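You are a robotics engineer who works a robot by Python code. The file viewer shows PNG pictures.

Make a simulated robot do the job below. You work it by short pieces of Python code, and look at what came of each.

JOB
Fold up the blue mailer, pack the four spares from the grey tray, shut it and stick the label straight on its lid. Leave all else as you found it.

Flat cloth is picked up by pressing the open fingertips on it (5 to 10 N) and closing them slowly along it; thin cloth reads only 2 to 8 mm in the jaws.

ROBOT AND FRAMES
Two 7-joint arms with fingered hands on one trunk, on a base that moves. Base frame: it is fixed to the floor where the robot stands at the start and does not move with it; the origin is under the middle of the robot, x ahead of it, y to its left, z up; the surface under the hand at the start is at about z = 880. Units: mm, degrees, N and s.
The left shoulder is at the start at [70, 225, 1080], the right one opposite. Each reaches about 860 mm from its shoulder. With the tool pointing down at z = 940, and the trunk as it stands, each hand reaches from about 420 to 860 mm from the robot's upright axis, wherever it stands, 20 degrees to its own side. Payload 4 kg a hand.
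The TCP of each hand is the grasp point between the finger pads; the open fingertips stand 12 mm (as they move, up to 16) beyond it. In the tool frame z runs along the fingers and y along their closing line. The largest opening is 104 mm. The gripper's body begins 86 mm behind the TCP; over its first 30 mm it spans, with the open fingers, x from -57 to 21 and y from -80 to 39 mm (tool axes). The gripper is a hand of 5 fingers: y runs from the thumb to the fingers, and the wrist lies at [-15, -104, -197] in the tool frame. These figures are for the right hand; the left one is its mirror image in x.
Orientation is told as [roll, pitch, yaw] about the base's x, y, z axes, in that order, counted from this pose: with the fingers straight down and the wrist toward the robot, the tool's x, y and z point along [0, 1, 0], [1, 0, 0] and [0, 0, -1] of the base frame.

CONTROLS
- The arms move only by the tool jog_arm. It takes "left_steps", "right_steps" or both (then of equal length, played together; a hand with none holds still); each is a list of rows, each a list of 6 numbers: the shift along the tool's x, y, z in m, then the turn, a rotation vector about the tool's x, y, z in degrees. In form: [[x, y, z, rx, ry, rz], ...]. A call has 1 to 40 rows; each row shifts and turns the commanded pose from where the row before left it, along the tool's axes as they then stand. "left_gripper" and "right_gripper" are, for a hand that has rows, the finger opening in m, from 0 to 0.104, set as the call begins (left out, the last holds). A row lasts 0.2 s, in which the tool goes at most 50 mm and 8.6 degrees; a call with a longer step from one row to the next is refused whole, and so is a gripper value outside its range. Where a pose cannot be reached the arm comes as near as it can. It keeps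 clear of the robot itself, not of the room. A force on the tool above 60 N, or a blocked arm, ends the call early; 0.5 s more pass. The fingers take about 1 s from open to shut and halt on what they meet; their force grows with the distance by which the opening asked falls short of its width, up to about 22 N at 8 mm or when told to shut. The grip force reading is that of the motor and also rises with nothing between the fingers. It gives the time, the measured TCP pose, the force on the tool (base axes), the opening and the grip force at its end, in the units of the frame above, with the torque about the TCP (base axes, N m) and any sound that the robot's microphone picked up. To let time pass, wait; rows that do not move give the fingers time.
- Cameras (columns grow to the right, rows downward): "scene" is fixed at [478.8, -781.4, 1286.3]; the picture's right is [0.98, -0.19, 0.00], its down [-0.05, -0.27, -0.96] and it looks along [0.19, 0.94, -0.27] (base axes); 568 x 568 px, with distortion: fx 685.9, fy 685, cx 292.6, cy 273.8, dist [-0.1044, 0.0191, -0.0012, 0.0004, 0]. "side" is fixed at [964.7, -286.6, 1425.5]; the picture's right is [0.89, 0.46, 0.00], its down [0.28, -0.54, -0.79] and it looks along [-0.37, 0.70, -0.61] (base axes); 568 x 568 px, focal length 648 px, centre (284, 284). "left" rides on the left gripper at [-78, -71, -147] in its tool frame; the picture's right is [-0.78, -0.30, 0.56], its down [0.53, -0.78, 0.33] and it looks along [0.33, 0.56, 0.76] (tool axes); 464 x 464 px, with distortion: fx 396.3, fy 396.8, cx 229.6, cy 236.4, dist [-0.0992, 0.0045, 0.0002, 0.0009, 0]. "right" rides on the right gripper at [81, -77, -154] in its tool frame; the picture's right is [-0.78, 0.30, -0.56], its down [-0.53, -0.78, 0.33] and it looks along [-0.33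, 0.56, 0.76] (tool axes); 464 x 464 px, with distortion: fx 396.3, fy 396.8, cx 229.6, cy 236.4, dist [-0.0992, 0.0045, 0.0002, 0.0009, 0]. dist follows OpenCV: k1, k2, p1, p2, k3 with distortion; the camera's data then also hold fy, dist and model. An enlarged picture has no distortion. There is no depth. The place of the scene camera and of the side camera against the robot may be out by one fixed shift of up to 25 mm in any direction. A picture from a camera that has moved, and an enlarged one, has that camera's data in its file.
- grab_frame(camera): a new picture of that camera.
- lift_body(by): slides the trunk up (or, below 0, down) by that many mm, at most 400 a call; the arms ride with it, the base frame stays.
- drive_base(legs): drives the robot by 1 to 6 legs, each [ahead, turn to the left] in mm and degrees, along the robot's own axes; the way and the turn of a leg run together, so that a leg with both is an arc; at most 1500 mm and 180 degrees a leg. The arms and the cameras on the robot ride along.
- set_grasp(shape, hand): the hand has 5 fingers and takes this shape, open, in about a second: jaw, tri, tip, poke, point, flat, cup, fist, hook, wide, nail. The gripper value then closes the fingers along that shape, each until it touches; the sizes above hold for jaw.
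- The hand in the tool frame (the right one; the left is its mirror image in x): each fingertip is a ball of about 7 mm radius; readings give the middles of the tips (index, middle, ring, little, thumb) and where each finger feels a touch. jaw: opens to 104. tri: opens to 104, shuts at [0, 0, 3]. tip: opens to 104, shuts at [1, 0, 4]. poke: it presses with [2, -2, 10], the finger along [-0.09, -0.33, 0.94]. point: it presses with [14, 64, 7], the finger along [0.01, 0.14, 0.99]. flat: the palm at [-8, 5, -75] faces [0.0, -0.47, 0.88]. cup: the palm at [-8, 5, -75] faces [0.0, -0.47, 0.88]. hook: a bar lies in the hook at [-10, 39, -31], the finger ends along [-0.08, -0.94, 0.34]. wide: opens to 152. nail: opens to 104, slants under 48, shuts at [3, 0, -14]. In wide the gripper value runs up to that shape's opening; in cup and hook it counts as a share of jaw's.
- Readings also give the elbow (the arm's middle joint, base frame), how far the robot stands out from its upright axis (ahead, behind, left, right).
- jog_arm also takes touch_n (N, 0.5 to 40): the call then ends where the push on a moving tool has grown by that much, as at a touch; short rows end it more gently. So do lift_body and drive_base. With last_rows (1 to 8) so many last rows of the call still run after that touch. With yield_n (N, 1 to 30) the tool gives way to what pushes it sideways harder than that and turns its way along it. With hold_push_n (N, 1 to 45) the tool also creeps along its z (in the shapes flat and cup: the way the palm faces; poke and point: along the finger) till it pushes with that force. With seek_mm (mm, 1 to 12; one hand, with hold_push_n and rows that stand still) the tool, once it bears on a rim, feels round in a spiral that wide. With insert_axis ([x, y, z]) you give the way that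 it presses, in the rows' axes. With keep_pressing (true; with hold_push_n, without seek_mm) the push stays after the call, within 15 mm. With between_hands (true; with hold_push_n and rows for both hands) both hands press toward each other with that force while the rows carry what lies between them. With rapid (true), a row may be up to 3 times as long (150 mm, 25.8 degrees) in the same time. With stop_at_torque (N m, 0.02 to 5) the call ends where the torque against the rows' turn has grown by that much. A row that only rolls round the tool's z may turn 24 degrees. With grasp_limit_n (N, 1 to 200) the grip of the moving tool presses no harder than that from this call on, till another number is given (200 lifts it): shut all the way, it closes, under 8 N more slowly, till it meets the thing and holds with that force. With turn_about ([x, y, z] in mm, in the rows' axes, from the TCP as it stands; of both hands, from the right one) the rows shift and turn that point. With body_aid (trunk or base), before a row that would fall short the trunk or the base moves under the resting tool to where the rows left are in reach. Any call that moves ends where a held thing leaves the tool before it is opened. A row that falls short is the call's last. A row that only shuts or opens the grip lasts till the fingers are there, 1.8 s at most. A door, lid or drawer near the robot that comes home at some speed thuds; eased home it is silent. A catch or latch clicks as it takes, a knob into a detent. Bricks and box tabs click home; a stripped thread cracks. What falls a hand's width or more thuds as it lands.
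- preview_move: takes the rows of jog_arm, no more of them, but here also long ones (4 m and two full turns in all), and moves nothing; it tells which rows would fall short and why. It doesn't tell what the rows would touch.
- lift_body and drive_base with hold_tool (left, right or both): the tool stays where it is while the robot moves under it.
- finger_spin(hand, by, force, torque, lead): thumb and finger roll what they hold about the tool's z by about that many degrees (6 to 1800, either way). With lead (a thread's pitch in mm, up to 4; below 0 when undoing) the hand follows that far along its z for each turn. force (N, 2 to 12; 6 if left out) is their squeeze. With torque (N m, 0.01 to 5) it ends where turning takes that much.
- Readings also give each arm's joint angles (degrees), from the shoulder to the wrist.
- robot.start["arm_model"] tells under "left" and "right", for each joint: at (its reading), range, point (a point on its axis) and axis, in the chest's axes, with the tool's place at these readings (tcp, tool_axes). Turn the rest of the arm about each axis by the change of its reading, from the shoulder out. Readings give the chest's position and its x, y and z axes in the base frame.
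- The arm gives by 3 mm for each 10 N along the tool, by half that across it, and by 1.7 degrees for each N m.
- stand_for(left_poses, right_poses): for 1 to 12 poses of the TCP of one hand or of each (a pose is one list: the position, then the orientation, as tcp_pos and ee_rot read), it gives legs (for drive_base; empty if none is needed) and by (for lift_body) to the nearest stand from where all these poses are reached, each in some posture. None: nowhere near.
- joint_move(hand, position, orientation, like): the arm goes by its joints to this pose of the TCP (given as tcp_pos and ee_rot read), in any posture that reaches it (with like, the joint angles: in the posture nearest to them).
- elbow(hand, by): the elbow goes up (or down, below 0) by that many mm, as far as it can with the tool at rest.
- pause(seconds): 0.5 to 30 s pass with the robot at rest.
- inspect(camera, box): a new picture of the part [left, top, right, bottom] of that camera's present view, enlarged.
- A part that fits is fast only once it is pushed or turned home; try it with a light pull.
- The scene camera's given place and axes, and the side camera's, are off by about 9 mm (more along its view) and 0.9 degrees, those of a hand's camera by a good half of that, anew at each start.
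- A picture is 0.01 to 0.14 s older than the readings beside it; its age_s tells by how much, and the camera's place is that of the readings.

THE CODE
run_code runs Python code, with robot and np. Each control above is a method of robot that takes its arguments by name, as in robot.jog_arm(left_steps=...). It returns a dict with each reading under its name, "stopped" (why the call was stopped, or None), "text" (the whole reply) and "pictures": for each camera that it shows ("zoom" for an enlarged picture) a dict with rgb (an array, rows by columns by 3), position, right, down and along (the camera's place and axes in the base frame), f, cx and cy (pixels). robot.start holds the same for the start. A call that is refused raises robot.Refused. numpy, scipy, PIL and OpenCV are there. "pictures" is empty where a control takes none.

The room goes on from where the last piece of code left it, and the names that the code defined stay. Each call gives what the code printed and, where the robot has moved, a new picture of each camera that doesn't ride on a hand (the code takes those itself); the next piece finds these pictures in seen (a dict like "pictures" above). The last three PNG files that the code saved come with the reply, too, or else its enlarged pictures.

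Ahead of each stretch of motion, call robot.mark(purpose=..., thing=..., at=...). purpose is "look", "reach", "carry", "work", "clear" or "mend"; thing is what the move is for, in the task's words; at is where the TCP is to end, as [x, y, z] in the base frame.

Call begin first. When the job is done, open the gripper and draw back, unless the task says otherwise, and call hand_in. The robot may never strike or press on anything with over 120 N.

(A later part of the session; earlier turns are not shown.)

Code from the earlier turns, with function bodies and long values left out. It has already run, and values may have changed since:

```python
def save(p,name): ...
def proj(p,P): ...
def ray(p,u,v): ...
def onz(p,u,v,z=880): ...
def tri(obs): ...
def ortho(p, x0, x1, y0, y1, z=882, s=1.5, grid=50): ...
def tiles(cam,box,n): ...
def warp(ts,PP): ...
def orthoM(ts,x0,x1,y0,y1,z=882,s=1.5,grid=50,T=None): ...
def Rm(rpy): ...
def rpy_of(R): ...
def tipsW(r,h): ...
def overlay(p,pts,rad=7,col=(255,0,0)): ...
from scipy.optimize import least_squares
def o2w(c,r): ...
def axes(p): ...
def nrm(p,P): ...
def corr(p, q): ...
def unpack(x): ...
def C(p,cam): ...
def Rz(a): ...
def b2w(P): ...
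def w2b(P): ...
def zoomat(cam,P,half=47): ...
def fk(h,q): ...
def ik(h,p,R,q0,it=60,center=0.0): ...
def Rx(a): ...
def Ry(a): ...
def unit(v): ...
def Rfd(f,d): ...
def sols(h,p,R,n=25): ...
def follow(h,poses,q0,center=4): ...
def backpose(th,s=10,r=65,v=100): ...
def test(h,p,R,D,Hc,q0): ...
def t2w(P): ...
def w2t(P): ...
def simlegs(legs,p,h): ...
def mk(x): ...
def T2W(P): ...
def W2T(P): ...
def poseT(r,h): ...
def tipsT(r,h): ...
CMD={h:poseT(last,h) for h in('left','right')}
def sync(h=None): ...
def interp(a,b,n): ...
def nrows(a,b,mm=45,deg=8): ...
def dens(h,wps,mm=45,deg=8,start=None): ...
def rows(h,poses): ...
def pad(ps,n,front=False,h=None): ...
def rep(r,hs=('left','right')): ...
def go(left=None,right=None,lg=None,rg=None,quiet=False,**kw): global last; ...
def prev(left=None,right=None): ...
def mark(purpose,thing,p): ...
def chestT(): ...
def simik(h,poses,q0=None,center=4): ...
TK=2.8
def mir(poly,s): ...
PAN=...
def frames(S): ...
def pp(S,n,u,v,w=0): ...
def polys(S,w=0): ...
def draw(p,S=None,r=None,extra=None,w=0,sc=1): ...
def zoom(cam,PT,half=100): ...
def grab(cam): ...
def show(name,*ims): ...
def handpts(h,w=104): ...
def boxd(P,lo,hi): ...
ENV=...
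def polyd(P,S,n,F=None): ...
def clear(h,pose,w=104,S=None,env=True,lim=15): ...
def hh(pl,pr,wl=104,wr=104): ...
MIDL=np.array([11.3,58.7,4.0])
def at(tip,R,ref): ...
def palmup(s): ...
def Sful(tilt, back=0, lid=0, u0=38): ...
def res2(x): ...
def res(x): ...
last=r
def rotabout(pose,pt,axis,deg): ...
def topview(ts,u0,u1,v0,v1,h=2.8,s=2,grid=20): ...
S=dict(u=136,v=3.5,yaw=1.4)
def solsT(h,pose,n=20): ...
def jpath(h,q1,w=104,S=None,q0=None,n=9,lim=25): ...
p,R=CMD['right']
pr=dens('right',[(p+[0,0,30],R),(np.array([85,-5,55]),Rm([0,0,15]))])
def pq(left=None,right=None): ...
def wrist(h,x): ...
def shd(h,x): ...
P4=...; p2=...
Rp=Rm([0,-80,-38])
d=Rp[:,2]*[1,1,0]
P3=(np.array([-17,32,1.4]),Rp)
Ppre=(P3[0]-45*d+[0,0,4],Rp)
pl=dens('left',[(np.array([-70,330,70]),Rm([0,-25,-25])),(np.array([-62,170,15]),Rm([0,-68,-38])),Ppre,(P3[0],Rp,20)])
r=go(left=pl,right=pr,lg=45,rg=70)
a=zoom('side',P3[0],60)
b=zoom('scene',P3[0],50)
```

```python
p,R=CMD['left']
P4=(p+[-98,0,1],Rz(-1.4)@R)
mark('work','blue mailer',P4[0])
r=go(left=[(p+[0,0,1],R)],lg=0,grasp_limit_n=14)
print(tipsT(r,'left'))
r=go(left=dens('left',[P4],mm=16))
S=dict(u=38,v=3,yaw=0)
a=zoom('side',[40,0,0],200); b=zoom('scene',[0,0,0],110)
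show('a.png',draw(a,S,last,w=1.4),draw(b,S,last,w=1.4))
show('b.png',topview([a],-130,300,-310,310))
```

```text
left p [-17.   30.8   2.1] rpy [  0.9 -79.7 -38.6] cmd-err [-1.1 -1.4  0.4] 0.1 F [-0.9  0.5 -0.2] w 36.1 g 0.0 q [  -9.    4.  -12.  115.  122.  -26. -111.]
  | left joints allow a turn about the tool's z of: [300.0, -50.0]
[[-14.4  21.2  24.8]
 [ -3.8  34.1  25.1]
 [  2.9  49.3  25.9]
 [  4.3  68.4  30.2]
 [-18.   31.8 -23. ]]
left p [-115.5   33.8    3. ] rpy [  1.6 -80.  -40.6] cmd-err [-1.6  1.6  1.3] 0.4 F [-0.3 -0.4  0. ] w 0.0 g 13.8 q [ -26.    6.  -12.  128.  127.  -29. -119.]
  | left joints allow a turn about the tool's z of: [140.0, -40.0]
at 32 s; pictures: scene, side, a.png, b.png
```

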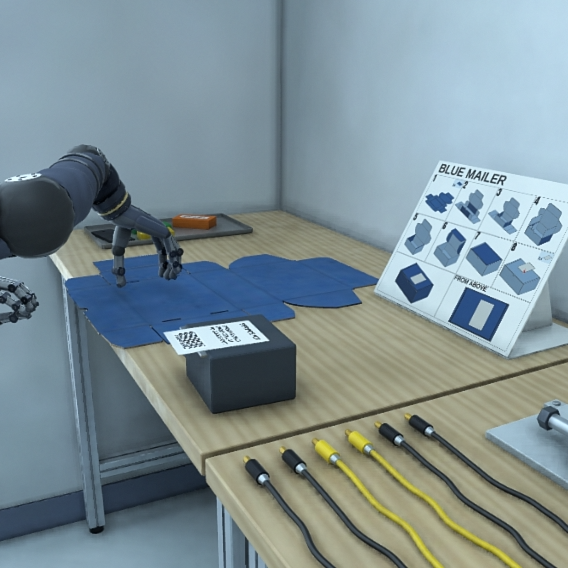

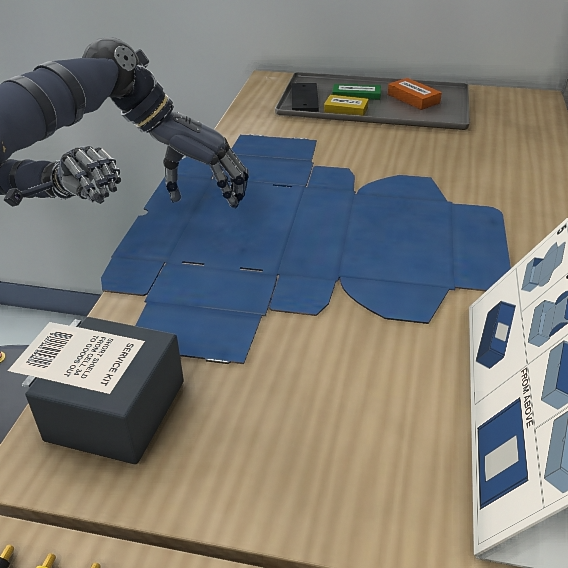

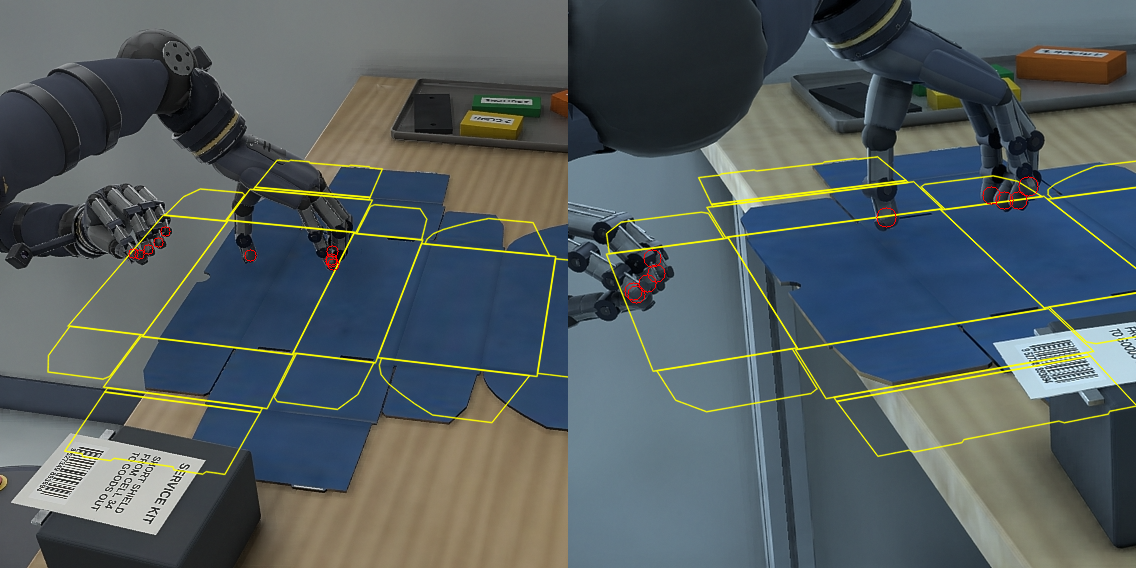

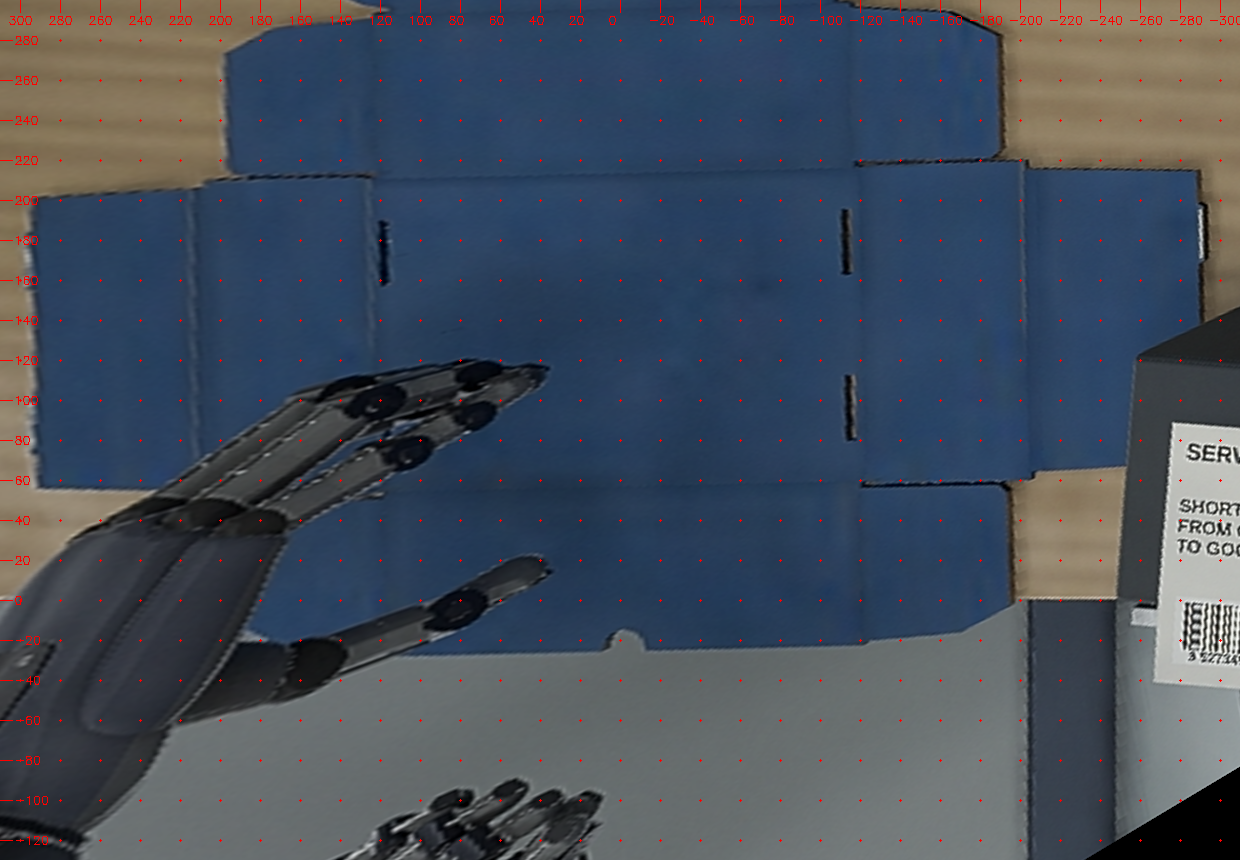

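```python
S=dict(u=136,v=3.5,yaw=1.4)
P3=(np.array([-16.5,32,2.0]),Rm([0,-80,-38]))
mark('mend','blue mailer',P3[0])
sync('left')
r=go(left=dens('left',[(P3[0]+[-25,0,0],P3[1],26),(P3[0],P3[1],13)]),lg=34)
def grip(h,w,**kw):
    global last
    r=robot.jog_arm(**{h+'_steps':[[0,0,0,0,0,0]],h+'_gripper':w/1000},**kw); last=r; rep(r,[h]); return r
r=grip('left',0,grasp_limit_n=14)
print(tipsT(r,'left'))
if r['left_grip_force']>5:
    p,R=CMD['left']; P4=(p+[-98,0,0],Rz(-1.4)@R)
    mark('work','blue mailer',P4[0])
    r=go(left=dens('left',[P4],mm=14))
S=dict(u=38,v=3,yaw=0)
a=zoom('side',[40,0,0],200); b=zoom('scene',[0,0,0],110)
show('a.png',draw(a,S,last,w=1.4),draw(b,S,last,w=1.4))
show('b.png',topview([a],-130,300,-310,310))
```

```text
left p [-16.3  29.    0.4] rpy [ -0.9 -80.2 -37.5] cmd-err [ 0.2 -3.  -1.6] 0.5 F [-0.4 -0.2  0.1] w 33.1 g 0.1 q [  -8.    6.  -13.  114.  127.  -25. -114.]
  | left joints allow a turn about the tool's z of: [300.0, -50.0]
left p [-16.1  29.8   1.9] rpy [  0.1 -80.4 -38.6] cmd-err [ 0.4 -2.2 -0.1] 0.7 F [ 1.8 -0.1  2.4] w 0.0 g 14.0 q [  -8.    6.  -14.  114.  127.  -25. -114.]
  | left_touch: [[-6.6, -0.5, 5.0], [11.1, -0.6, 6.1], [27.8, -0.7, 1.5], [43.1, -2.5, -11.7], [-0.4, -3.5, 1.9]]
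  | left joints allow a turn about the tool's z of: [300.0, -50.0]
[[-16.9  22.6   6.2]
 [ -5.3  35.    6.4]
 [  2.4  50.1   7.1]
 [  2.3  70.7   6. ]
 [-15.2  28.4  -7.3]]
left p [-114.1   29.5    1.1] rpy [  0.3 -80.2 -40.2] cmd-err [ 0.4 -2.5 -0.9] 0.6 F [-0.4  0.4  2.2] w 0.0 g 14.1 q [ -26.    6.  -13.  127.  128.  -29. -120.]
  | left_touch: [[-6.0, -0.6, 4.5], [10.5, 0.8, 5.4], [27.2, -1.1, 1.1], [43.9, -3.3, -11.3], [-0.1, -4.1, 1.4]]
  | left joints allow a turn about the tool's z of: [140.0, -40.0]
at 37 s; pictures: scene, side, a.png, b.png
```

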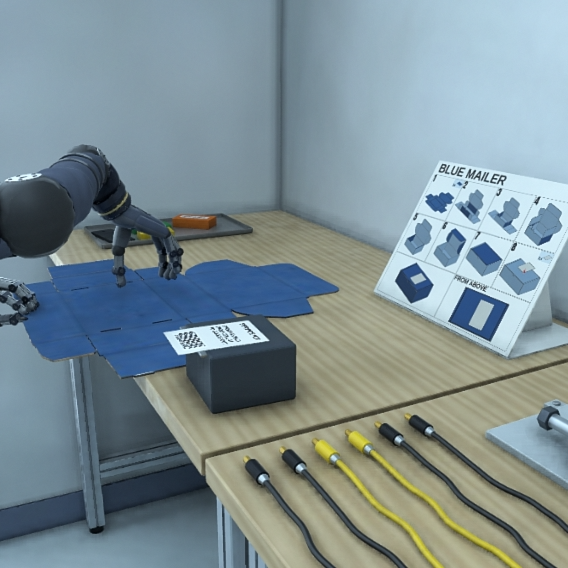

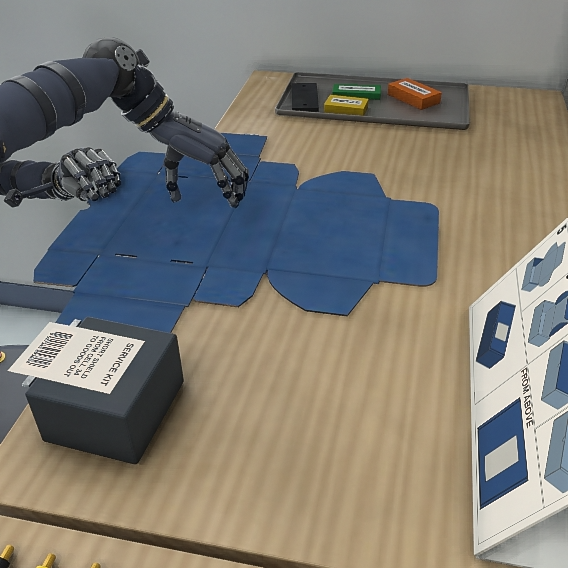

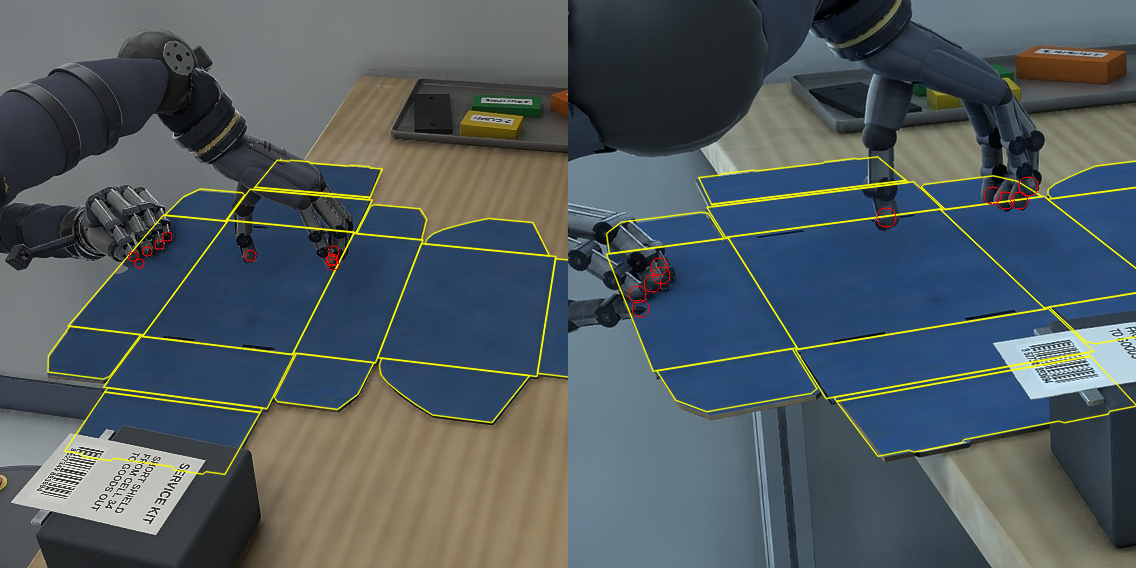

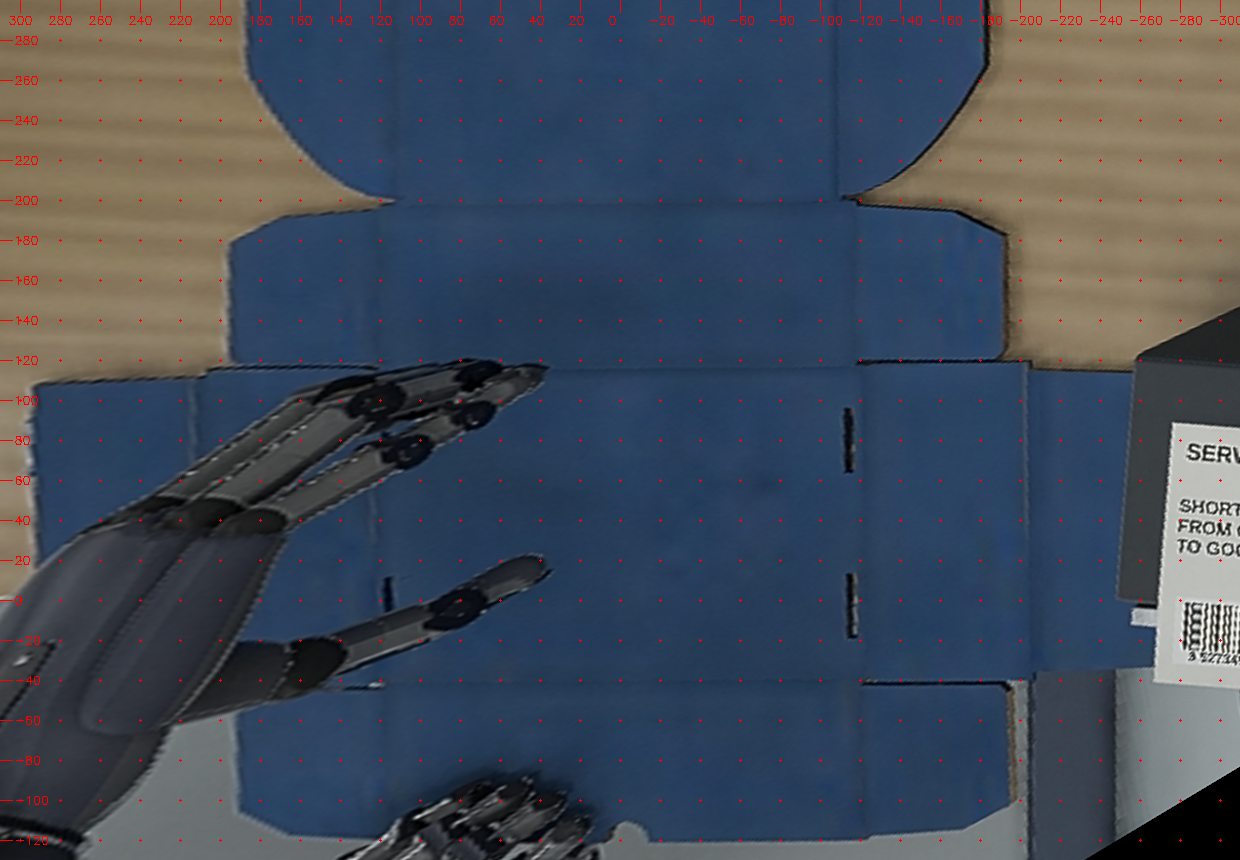

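```python
S=dict(u=37.5,v=1,yaw=0.5)
p,R=CMD['left']; d=R[:,2]*[1,1,0]
Rpu=Rz(10)@palmup(20)
Lw=at([158,240,62],Rpu,MIDL)
W=[(p-45*d,R),(np.array([-135,190,45]),Rfd([.6,-.8,.05],[.5,.4,.75])),(np.array([-10,265,125]),Rfd([.35,-.9,-.25],[1,.3,-.1])),Lw]
pl=dens('left',W); print(len(pl),[shd('left',x) for x in pl])
for x in pl:
    c_=clear('left',x,w=104 if x is not pl[0] else 45,S=S,lim=18)
    if c_: print(x[0].round(),c_)
o=simik('left',pl)
Rh=Rx(-3)@Rm([0,0,15])
ftR=np.array(last['right_fingertips'])
PH=at([S['u']-69,-8,22],Rh,ftR[4]); print(PH[0],ftR@Rh.T+PH[0])
pr=dens('right',[PH],mm=12)
print(min(hh(a,b,104,70) for a,b in zip(pl,pad(pr,len(pl)))))
print(pq(left=pl,right=pr))
```

```text
26 [300, 288, 280, 277, 278, 284, 294, 297, 304, 315, 330, 348, 368, 391, 416, 428, 441, 456, 471, 488, 505, 524, 543, 562, 582, 603]
left ik maxerr 0.0 min margin 8 end q [ 73.  38. -41.  47. 109. -93. 108.] min elbow h -84
[10.3  2.6 24.3] [[ 49.7  18.9  19.5]
 [ 53.6   2.4  20.4]
 [ 59.1 -12.2  24.8]
 [ 61.6 -26.   38.6]
 [-31.5  -8.   22. ]]
(103, 'ix2', 'cam0')
every row is in reach
at 37 s; pictures: scene, side
```

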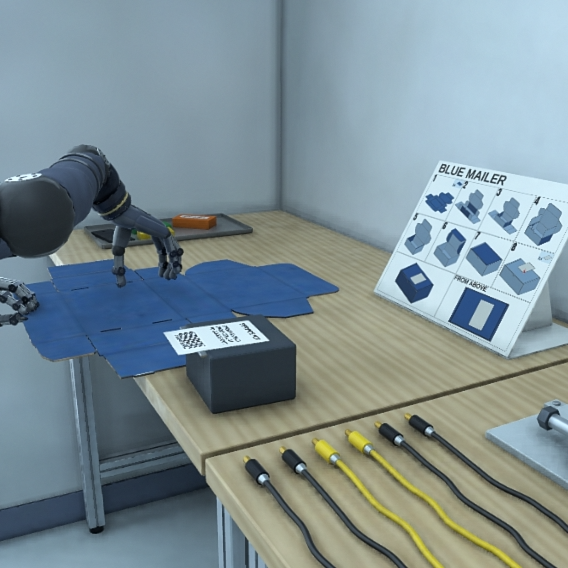

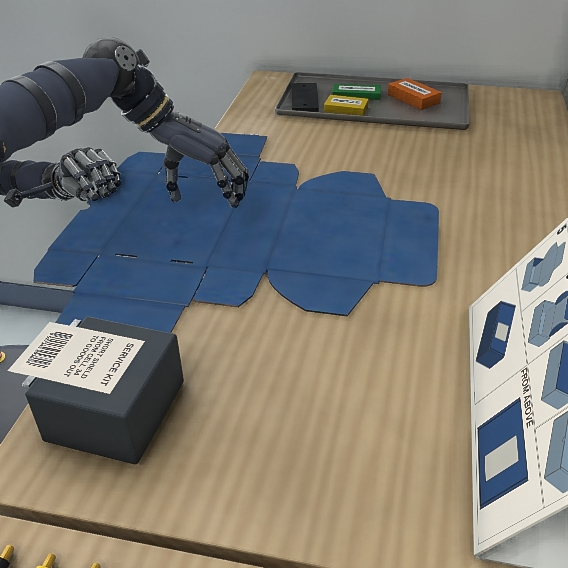

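```python
def armclear(h,poses,S=None,q0=None,lim=20):
    c,Rc=chestT(); o=follow(h,[(Rc.T@(np.asarray(p)-c),Rc.T@R) for p,R in poses],last[h+'_joint angles'] if q0 is None else q0)
    worst={}
    for i,(x,y) in enumerate(zip(poses,o)):
        P=np.linspace(Rc@y[3]+c,wrist(h,x),12); r=np.linspace(55,42,12)
        ds={n:(boxd(P,*b)-r).min() for n,b in ENV.items()}
        if S is not None:
            F=frames(S); ds.update({n:(polyd(P,S,n,F)-r).min() for n in PAN})
        for n,d in ds.items():
            if d<lim and d<worst.get(n,(1e9,))[0]: worst[n]=(round(d),i)
    return worst
print(armclear('left',pl,S,lim=40))
Rh=Rm([0,-1,15]); PH=at([S['u']-69,-8,17],Rh,ftR[4]); pr=dens('right',[PH],mm=12)
if not armclear('left',pl,S,lim=5):
    mark('clear','blue mailer',pl[0][0])
    grip('left',25)
    mark('reach','back wall of the mailer',Lw[0])
    r=go(left=pl,right=pr,lg=104)
    print(tipsT(r,'right')); print(tipsT(r,'left'))
    a=zoom('side',[40,60,0],200); b=zoom('scene',[60,100,30],110)
    show('a.png',draw(a,S,last,w=1.4),draw(b,S,last,w=1.4))
```

```text
{}
left p [-114.5   27.3    1.8] rpy [ -1.2 -80.2 -38.6] cmd-err [-0.  -4.7 -0.2] 0.5 F [-0.2 -0.2  0.1] w 25.6 g 0.0 q [ -26.    6.  -13.  127.  128.  -29. -120.]
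  | left joints allow a turn about the tool's z of: [140.0, -40.0]
left p [169.2 246.1 117.5] rpy [174.7  85.5 -85.8] cmd-err [ 1.5 -4.1 -2.7] 0.7 F [-0.6 -0.4 -0.7] w 103.0 g 0.1 q [ 75.  40. -49.  46. 116. -90. 106.]
right p [11.   2.6 20.4] rpy [ 0.1 -0.7 15.4] cmd-err [ 0.7  0.1 -0.3] 0.5 F [ 0.4 -0.6 -0.9] w 68.6 g 0.0 q [  95.   25.  -92.  110. -122.   76. -105.]
  | left joints allow a turn about the tool's z of: [160.0, -20.0]
  | right joints allow a turn about the tool's z of: [320.0, -40.0]
[[ 50.3  19.4  16.9]
 [ 54.3   2.9  16.9]
 [ 59.8 -11.9  20.6]
 [ 62.3 -26.5  33.5]
 [-30.8  -8.1  17. ]]
[[176.3 239.8  61.1]
 [159.7 235.9  59.6]
 [142.4 237.   58.3]
 [124.4 253.5  59.7]
 [169.1 248.6 177.2]]
at 44 s; pictures: scene, side, a.png
```

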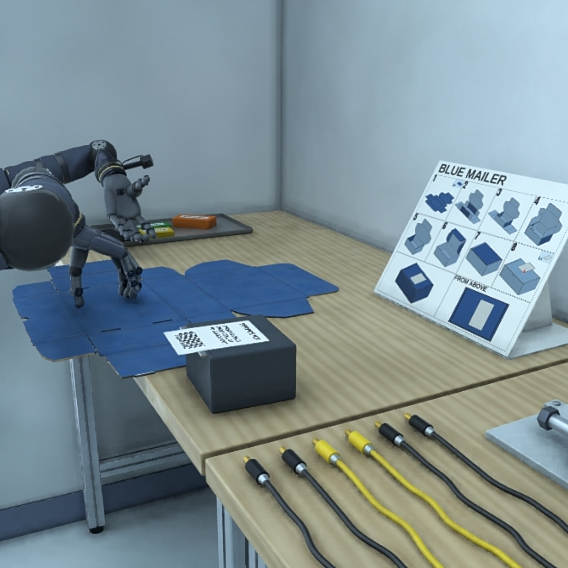

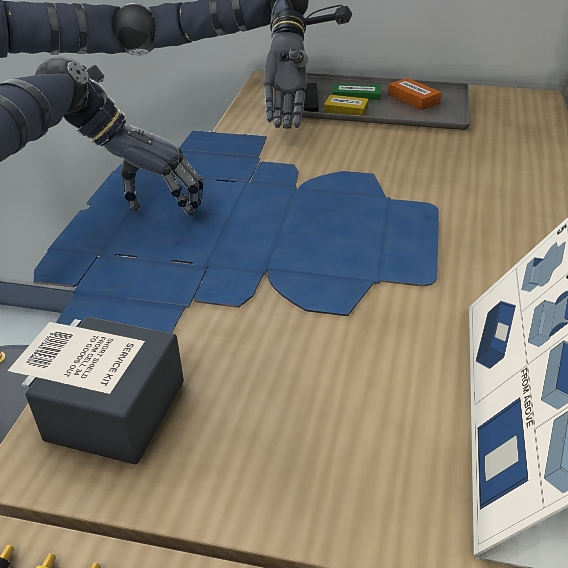

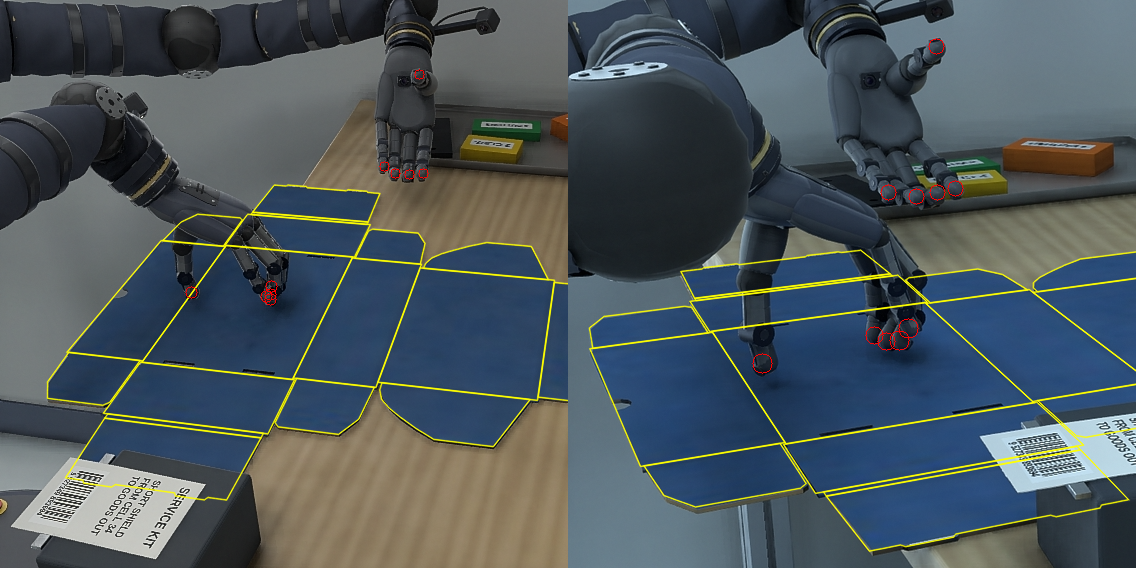

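```python
sync()
p,R=CMD['right']; Pc=(p+[0,0,-7],R)
def tiltpose(th): return rotabout(Pc,[0,0,0],[0,1,0],-th)
pr=[(Pc[0]+[0,0,1],R)]+[tiltpose(t) for t in (3,6,9,12,15)]
mark('work','blue mailer',pr[-1][0])
r=go(right=pr)
print(tipsT(r,'right'))
def St(tilt,**kw):
    c=Ry(-tilt)@np.array([37.5,0,TK/2]); return dict(u=c[0],v=1,yaw=0.5,h=c[2]-TK/2,pitch=tilt,**kw)
S=St(15,back=-10,lid=-10)
a=zoom('side',[120,60,0],180); b=zoom('scene',[160,0,30],110)
show('a.png',draw(a,S,last,w=1.4),draw(b,S,last,w=1.4))
```

```text
right p [ 6.2  3.2 18.9] rpy [ -3.8 -15.3  15.9] cmd-err [-0.9  0.6  3.1] 0.2 F [-0.   0.2  3.8] w 70.6 g 0.1 q [  94.   25.  -97.  120. -143.   80.  -94.]
  | right_touch: [-, -, -, -, [3.0, -47.9, 10.9]]
  | right joints allow a turn about the tool's z of: [290.0, -60.0]
[[ 45.1  20.   25.8]
 [ 49.    3.5  26.8]
 [ 53.4 -11.3  31.8]
 [ 52.4 -25.9  44.9]
 [-31.8  -7.2   5.9]]
at 46 s; pictures: scene, side, a.png
```

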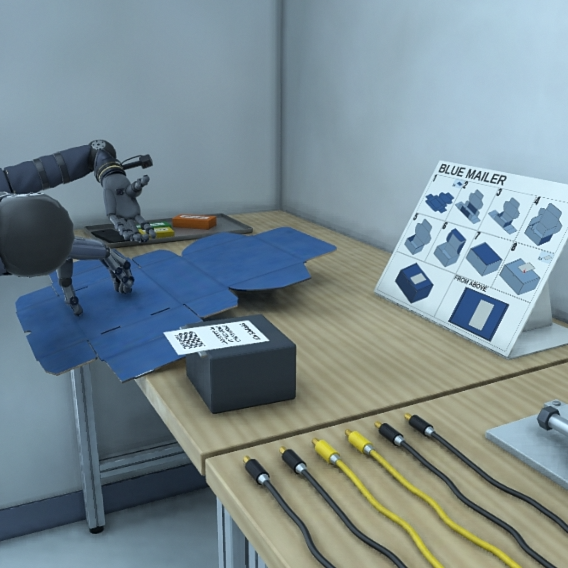

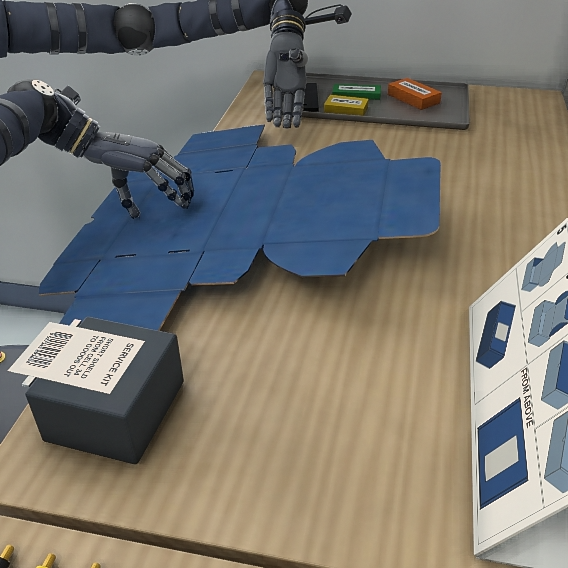

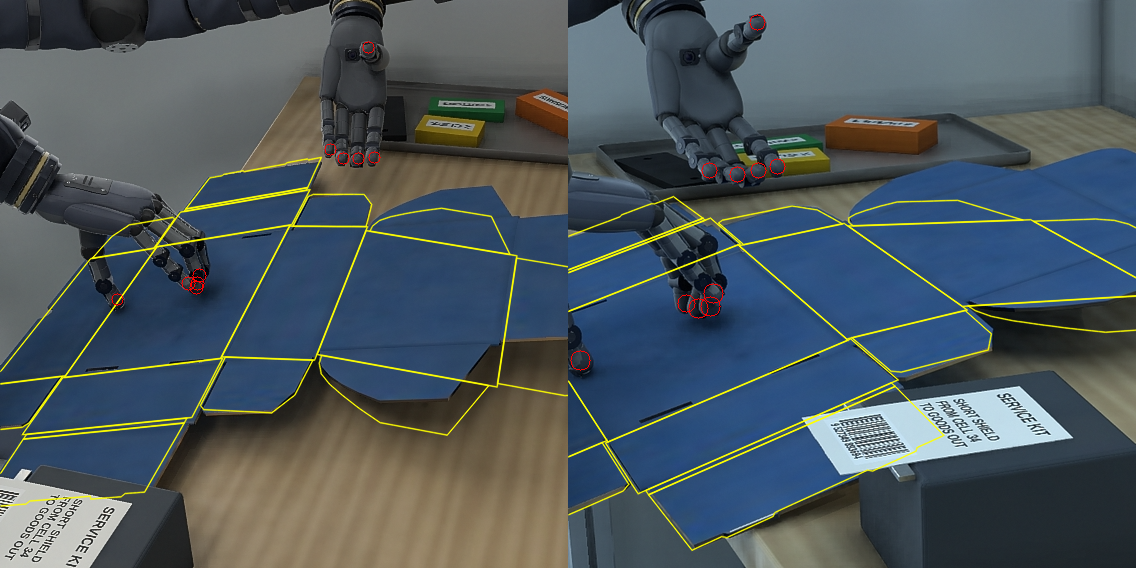

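```python
def fit(S0_,keys,obs,prior=None):
    # obs: (picture, panel, u, v, px, py)
    def f(x):
        S_=dict(S0_); S_.update(zip(keys,x)); r=[]
        for p,n,u,v,px,py in obs:
            P=T2W(pp(S_,n,u,v,0.7)); r+=list((proj(p,P)-[px,py])*np.linalg.norm(P-p['position'])/p['f'])
        return np.r_[r,[(xi-S0_.get(k,0))*(prior or {}).get(k,0.02) for k,xi in zip(keys,x)]]
    s=least_squares(f,[S0_.get(k,0) for k in keys]); S_=dict(S0_); S_.update({k:float(v) for k,v in zip(keys,s.x)})
    print({k:round(S_[k],1) for k in keys},'res',np.abs(s.fun[:2*len(obs)]).max().round(1)); return S_
ob=[(a,'wR',281,-184.4,447,398),(a,'wL',281,184.4,494,186),(a,'wL',228,184.4,452,190),(a,'eBL',142.6,193.3,373,205),(a,'eBR',142.6,-193.3,277,411),(a,'base',41.6,116,257,236),(a,'base',-41.6,-116,102,369),(a,'lid',313.5,-111,490,344),(a,'inL',72.5,292,321,160),
(b,'eBR',142.6,-193.3,988-568,347),(b,'base',-41.6,-116,665-568,412),(b,'wL',228,184.4,953-568,154)]
Sf=fit(S,['u','v','h','yaw','pitch','back','lid'],ob)
S=St(Sf['pitch']+6,back=Sf['back'],lid=Sf['lid'])
Rpu=Rz(8)@palmup(19)
Lin0=at([38+126,214,19],Rpu,MIDL); Lin1=at([38+136,106,19],Rpu,MIDL)
pl=dens('left',[Lin0,Lin1],mm=20)
for x in pl: print(x[0].round(),clear('left',x,S=S,lim=10))
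o=simik('left',pl)
```

```text
{'u': 43.3, 'v': -20.3, 'h': 20.9, 'yaw': -1.7, 'pitch': 14.6, 'back': -7.9, 'lid': 8.7} res 24.1
[171. 239. 104.] {}
[172. 232.  91.] {}
[174. 225.  77.] {'table': (4, 'mi0'), 'inL': (8, 'li0')}
[176. 207.  77.] {'table': (4, 'mi0'), 'inL': (9, 'li0')}
[177. 189.  77.] {'table': (4, 'mi0'), 'inL': (10, 'li0')}
[179. 171.  77.] {'table': (4, 'mi0'), 'eBL': (9, 'li1')}
[181. 153.  77.] {'table': (4, 'mi0'), 'eBL': (-1, 'li0'), 'outL': (8, 'li0')}
[182. 135.  77.] {'table': (4, 'mi0'), 'eBL': (-9, 'li0'), 'outL': (8, 'li0')}
[184. 117.  77.] {'table': (4, 'mi0'), 'eBL': (-14, 'p20'), 'outL': (10, 'li0')}
left ik maxerr 0.0 min margin 25 end q [ 69.  29. -47.  53. 109. -79. 112.] min elbow h 108
at 46 s; pictures: none, as the robot has not moved
```

```python
St0=St(12.5,back=-3,lid=-2)
for p,n,u,v,px,py in ob: print(n,u,v,proj(p,T2W(pp(St0,n,u,v,.7))).round(),px,py)
show('a.png',draw(a,St0,None,w=1.4,sc=1.5),draw(b,St0,None,w=1.4,sc=1.5))
```

```text
wR 281 -184.4 [448. 408.] 447 398
wL 281 184.4 [493. 193.] 494 186
wL 228 184.4 [442. 195.] 452 190
eBL 142.6 193.3 [365. 195.] 373 205
eBR 142.6 -193.3 [272. 413.] 277 411
base 41.6 116 [258. 236.] 257 236
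base -41.6 -116 [102. 370.] 102 369
lid 313.5 -111 [499. 353.] 490 344
inL 72.5 292 [323. 162.] 321 160
eBR 142.6 -193.3 [421. 351.] 420 347
base -41.6 -116 [ 97. 414.] 97 412
wL 228 184.4 [328. 183.] 385 154
at 46 s; pictures: a.png
```

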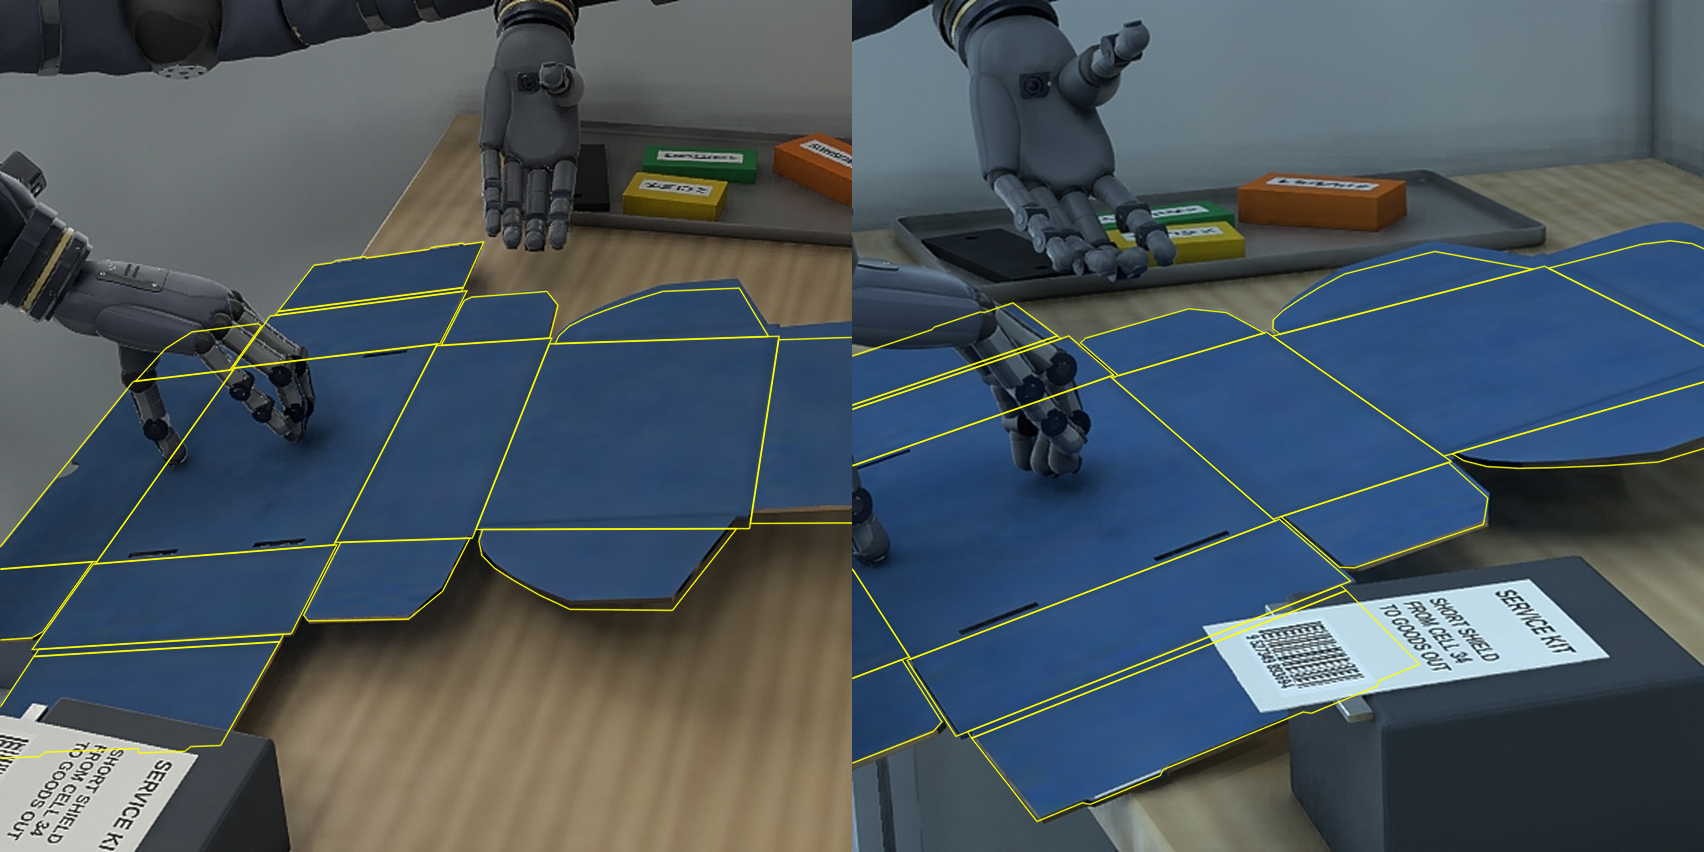

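```python
Sflat=dict(u=37.5,v=1,yaw=0.5)
def wallpose(th,roll,s,yaw=8,r=76,v=104,gap=0,S0_=None):
    S_=dict(S0_ or Sflat,back=th)
    R=Rz(S_['yaw'])@Ry(-roll)@Rz(yaw)@palmup(s)
    n=frames(S_)['back'][0][:,2]
    tip=pp(S_,'back',78+r,v,-20); x=at(tip,R,MIDL)
    P,rr,N=handpts('left'); k=[i for i,nm in enumerate(N) if nm[:2] in('ix','mi','ri','li') and nm[2]=='2']
    Pw=P[k]@R.T+x[0]; Rb,tb=frames(S_)['back']; q=(Pw-tb)@Rb
    m=(q[:,2]+rr[k]+TK/2)[np.abs(q[:,1])<122].max()
    return (x[0]+n*(-m-gap),R),S_
for th,roll,s in ((25,20,12),(35,30,5),(45,42,-2),(60,58,-10),(75,73,-14),(90,88,-16),(105,100,-16),(115,106,-16),(125,110,-16)):
    x,S_=wallpose(th,roll,s); print(th,x[0].round(),clear('left',x,S=S_,lim=9))
S=St(19,back=-2.7,lid=-0.5)
Rpu=Rz(8)@palmup(17)
Lin0=at([176,216,21],Rpu,MIDL); Lin1=at([189,106,22],Rpu,MIDL)
pl=dens('left',[Lin0,Lin1],mm=25)
for x in pl: print(x[0].round(),clear('left',x,S=S,lim=10))
arc=[wallpose(*a_)[0] for a_ in ((25,20,12),(35,30,5),(45,42,-2),(60,58,-10),(75,73,-14),(90,88,-16),(105,100,-16),(115,106,-16),(125,110,-16))]
al=pl+dens('left',arc,start=pl[-1]); o=simik('left',al); print(pq(left=al), armclear('left',al))
```

```text
25 [177. 124.  80.] {'table': (1, 'ri0'), 'back': (1, 'mi2'), 'lid': (1, 'ix2'), 'eBL': (-10, 'ri0'), 'wL': (-7, 'ix1')}
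35 [162. 131.  88.] {'table': (7, 'ri0'), 'back': (0, 'mi2'), 'lid': (1, 'ix2'), 'eBL': (-11, 'li0'), 'wL': (-4, 'ix1')}
45 [146. 137.  91.] {'table': (7, 'li0'), 'tray': (-3, 'wr0'), 'back': (0, 'mi2'), 'lid': (1, 'ix2'), 'eBL': (-5, 'p30'), 'wL': (-1, 'ix1')}
60 [124. 143.  92.] {'table': (-1, 'wr0'), 'tray': (-17, 'wr0'), 'back': (0, 'mi2'), 'lid': (1, 'ix2'), 'eBL': (3, 'p30'), 'wL': (1, 'ix2')}
75 [103. 146.  91.] {'table': (-6, 'wr0'), 'tray': (-18, 'wr0'), 'back': (0, 'mi2'), 'lid': (1, 'ix2'), 'eBL': (7, 'ix1'), 'inL': (9, 'p30'), 'wL': (1, 'ix2')}
90 [ 81. 148.  84.] {'table': (-4, 'wr0'), 'tray': (-18, 'wr0'), 'back': (0, 'mi2'), 'lid': (1, 'ix2'), 'eBL': (7, 'ix1'), 'inL': (8, 'p30'), 'wL': (1, 'ix2')}
105 [ 61. 147.  75.] {'table': (-3, 'wr0'), 'tray': (-18, 'wr0'), 'back': (0, 'mi2'), 'lid': (2, 'ix2'), 'eBL': (8, 'ix1'), 'inL': (6, 'p30'), 'wL': (2, 'ix2')}
115 [ 48. 147.  68.] {'table': (-4, 'wr0'), 'tray': (-18, 'wr0'), 'back': (0, 'mi2'), 'lid': (2, 'mi2'), 'eBL': (7, 'p30'), 'inL': (3, 'p30'), 'wL': (3, 'ix2')}
125 [ 37. 147.  60.] {'table': (-8, 'wr0'), 'tray': (-18, 'wr0'), 'back': (0, 'ri2'), 'lid': (2, 'mi2'), 'eBL': (3, 'p30'), 'inL': (-1, 'p30'), 'wL': (6, 'ix2')}
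[177. 237.  98.] {}
[186. 229.  79.] {'table': (4, 'mi0')}
[188. 207.  79.] {'table': (4, 'mi0')}
[191. 185.  79.] {'table': (4, 'mi0')}
[193. 163.  79.] {'table': (5, 'mi0'), 'eBL': (5, 'li0')}
[196. 141.  80.] {'table': (5, 'mi0'), 'eBL': (-7, 'li0')}
[199. 119.  80.] {'table': (5, 'mi0'), 'eBL': (-11, 'li0')}
left ik maxerr 0.0 min margin 17 end q [ 44.  21. -11.  58. 121. -96.  -9.] min elbow h -6
every row is in reach {'table': (-23, 25), 'tray': (-18, 24)}
at 46 s; pictures: scene, side
```

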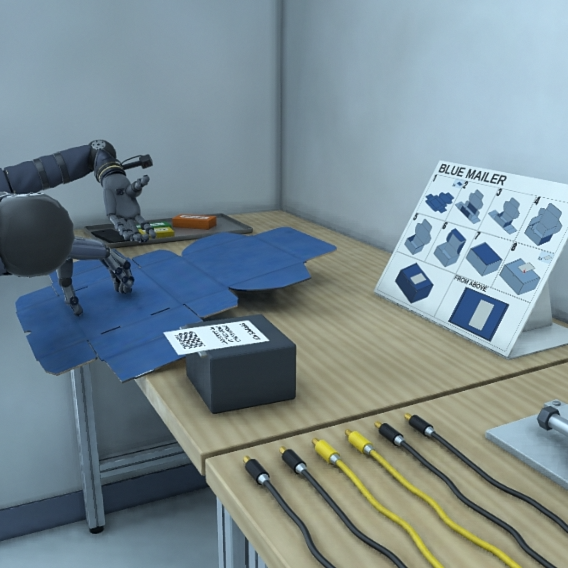

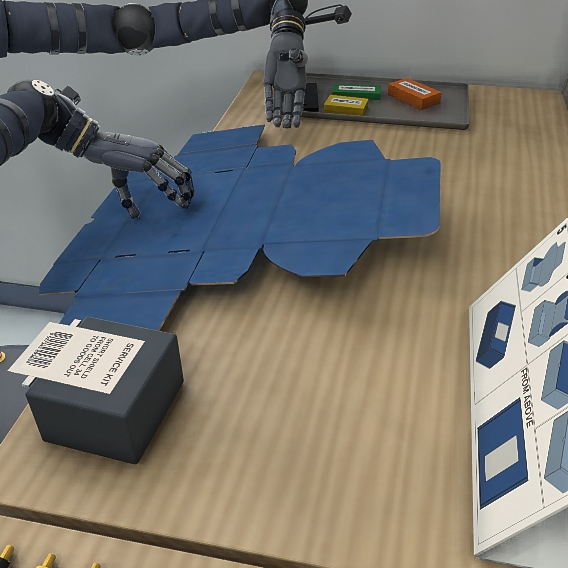

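```python
SCH=((25,20,11,6),(35,30,4,1),(45,42,-3,-5),(60,58,-10,-12),(75,73,-14,-16),(90,87,-16,-17),(105,98,-16,-18),(115,104,-16,-19),(125,108,-16,-20))
for a_ in SCH:
    x,S_=wallpose(*a_,r=82); print(a_[0],x[0].round(),wrist('left',x).round(),clear('left',x,S=S_,lim=9))
arc=[wallpose(*a_,r=82)[0] for a_ in SCH]
Lin0=at([180,216,21],Rpu,MIDL); Lin1=at([192,108,22],Rpu,MIDL)
pl=dens('left',[Lin0,Lin1],mm=25)
al=pl+dens('left',arc,start=pl[-1]); o=simik('left',al); print([x[0][3].round() for x in o]); print(pq(left=al), armclear('left',al))
PHold=(Pc[0]+[0,0,-5],Pc[1])
for th in (100,110,120,130): print(th,clear('right',PHold,w=70,S=dict(Sflat,back=th),env=False,lim=25))
print(pq(right=[tiltpose(18),tiltpose(22)]))
```

```text
25 [183. 125.  83.] [126. 337. 123.] {'table': (4, 'ri0'), 'back': (1, 'mi2'), 'lid': (1, 'ix2'), 'eBL': (-11, 'ri0'), 'wL': (-9, 'ix0')}
35 [169. 130.  93.] [136. 351. 109.] {'back': (0, 'mi2'), 'lid': (0, 'mi2'), 'eBL': (-11, 'li0'), 'wL': (-4, 'ix0')}
45 [155. 135. 100.] [155. 359. 104.] {'back': (0, 'mi2'), 'lid': (0, 'mi2'), 'eBL': (-1, 'li0'), 'wL': (0, 'ix0')}
60 [134. 139. 108.] [170. 359. 122.] {'back': (0, 'mi2'), 'lid': (0, 'mi2'), 'eBL': (6, 'ri2'), 'wL': (2, 'ix2')}
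75 [109. 140. 112.] [159. 356. 144.] {'back': (0, 'mi2'), 'lid': (0, 'mi2'), 'eBL': (6, 'ri2'), 'wL': (3, 'ix2')}
90 [ 82. 141. 108.] [131. 354. 155.] {'back': (0, 'mi2'), 'lid': (0, 'mi2'), 'eBL': (6, 'ri2'), 'wL': (3, 'mi2')}
105 [ 57. 141. 100.] [ 95. 353. 159.] {'back': (0, 'mi2'), 'lid': (0, 'mi2'), 'eBL': (5, 'ri2'), 'wL': (3, 'mi2')}
115 [ 41. 140.  93.] [ 72. 351. 159.] {'back': (0, 'mi2'), 'lid': (0, 'mi2'), 'eBL': (4, 'ri2'), 'wL': (3, 'mi2')}
125 [ 27. 140.  84.] [ 52. 349. 157.] {'back': (0, 'ri2'), 'lid': (1, 'mi2'), 'eBL': (3, 'ri2'), 'wL': (4, 'mi2')}
left ik maxerr 0.0 min margin 16 end q [ 49.  37. -26.  81. 113. -81.  12.] min elbow h 39
[np.float64(40.0), np.float64(33.0), np.float64(36.0), np.float64(39.0), np.float64(41.0), np.float64(42.0), np.float64(43.0), np.float64(49.0), np.float64(53.0), np.float64(56.0), np.float64(53.0), np.float64(49.0), np.float64(44.0), np.float64(37.0), np.float64(34.0), np.float64(31.0), np.float64(27.0), np.float64(33.0), np.float64(38.0), np.float64(46.0), np.float64(54.0), np.float64(61.0), np.float64(68.0), np.float64(75.0), np.float64(81.0)]
every row is in reach {}
100 {'base': (-5, 'mi2'), 'front': (3, 'th2')}
110 {'base': (-5, 'mi2'), 'front': (3, 'th2'), 'back': (20, 'ri0'), 'lid': (23, 'ri0')}
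120 {'base': (-5, 'mi2'), 'front': (3, 'th2'), 'back': (9, 'ri0'), 'lid': (8, 'ri0')}
130 {'base': (-5, 'mi2'), 'front': (3, 'th2'), 'back': (-5, 'ri0'), 'lid': (-11, 'ri0'), 'flap': (-18, 'wr0')}
every row is in reach
at 46 s; pictures: scene, side
```

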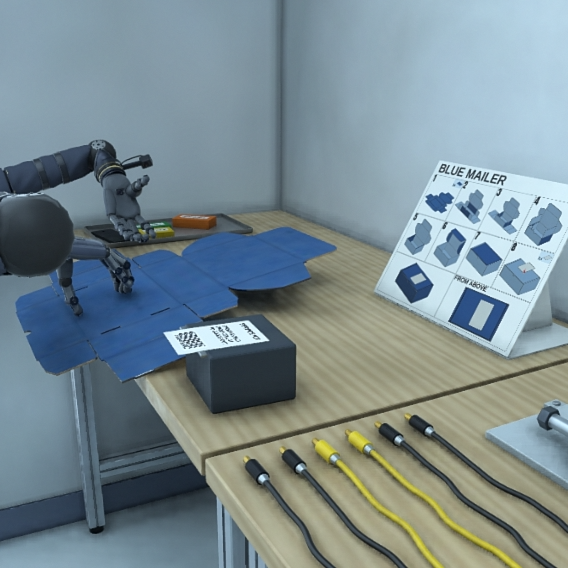

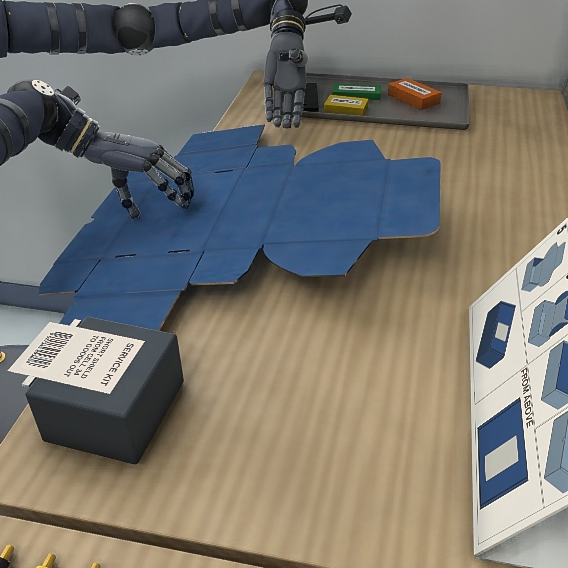

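```python
R1=Rz(8)@palmup(8)
Lin0=at([180,218,29],R1,MIDL); Lin1=at([192,108,30],R1,MIDL)
pl=dens('left',[Lin0,Lin1],mm=22)
for x in pl: print(x[0].round(),clear('left',x,S=S,lim=10))
mark('reach','back wall of the mailer',Lin1[0])
r=go(left=pl,right=[tiltpose(18),tiltpose(21.5)])
print(tipsT(r,'left'))
a=zoom('side',[120,60,0],180); b=zoom('scene',[160,0,30],110)
show('a.png',draw(a,S,last,w=1.4),draw(b,S,last,w=1.4))
```

```text
[179. 243. 101.] {}
[188. 240.  84.] {'table': (5, 'mi0')}
[190. 221.  84.] {'table': (5, 'mi0')}
[192. 203.  85.] {'table': (6, 'mi0')}
[194. 185.  85.] {'table': (6, 'mi0')}
[196. 166.  85.] {'table': (6, 'mi0'), 'eBL': (5, 'li0')}
[198. 148.  85.] {'table': (6, 'mi0'), 'eBL': (-2, 'li0')}
[200. 130.  85.] {'table': (6, 'mi0'), 'eBL': (-8, 'li0')}
left p [200.9 131.6  85.5] rpy [-178.8   73.9  -80.8] cmd-err [0.5 1.9 0.3] 0.4 F [-0.3  1.6 -0.5] w 103.0 g 0.2 q [ 70.  27. -47.  42. 120. -79. 101.]
right p [ 2.6  2.6 18. ] rpy [ -5.7 -21.4  16.5] cmd-err [-2.7  0.   1.5] 0.2 F [ 0.3 -1.2  2.7] w 73.8 g 0.0 q [  93.   25. -100.  123. -152.   83.  -90.]
  | right_touch: [-, -, -, -, [3.9, -50.1, 10.9]]
  | left joints allow a turn about the tool's z of: [150.0, -10.0]
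  | right joints allow a turn about the tool's z of: [290.0, -60.0]
[[210.1 114.1  31.8]
 [193.5 110.4  30.3]
 [176.3 111.5  28.1]
 [158.7 128.4  25.4]
 [198.5 145.8 143.5]]
at 48 s; pictures: scene, side, a.png
```

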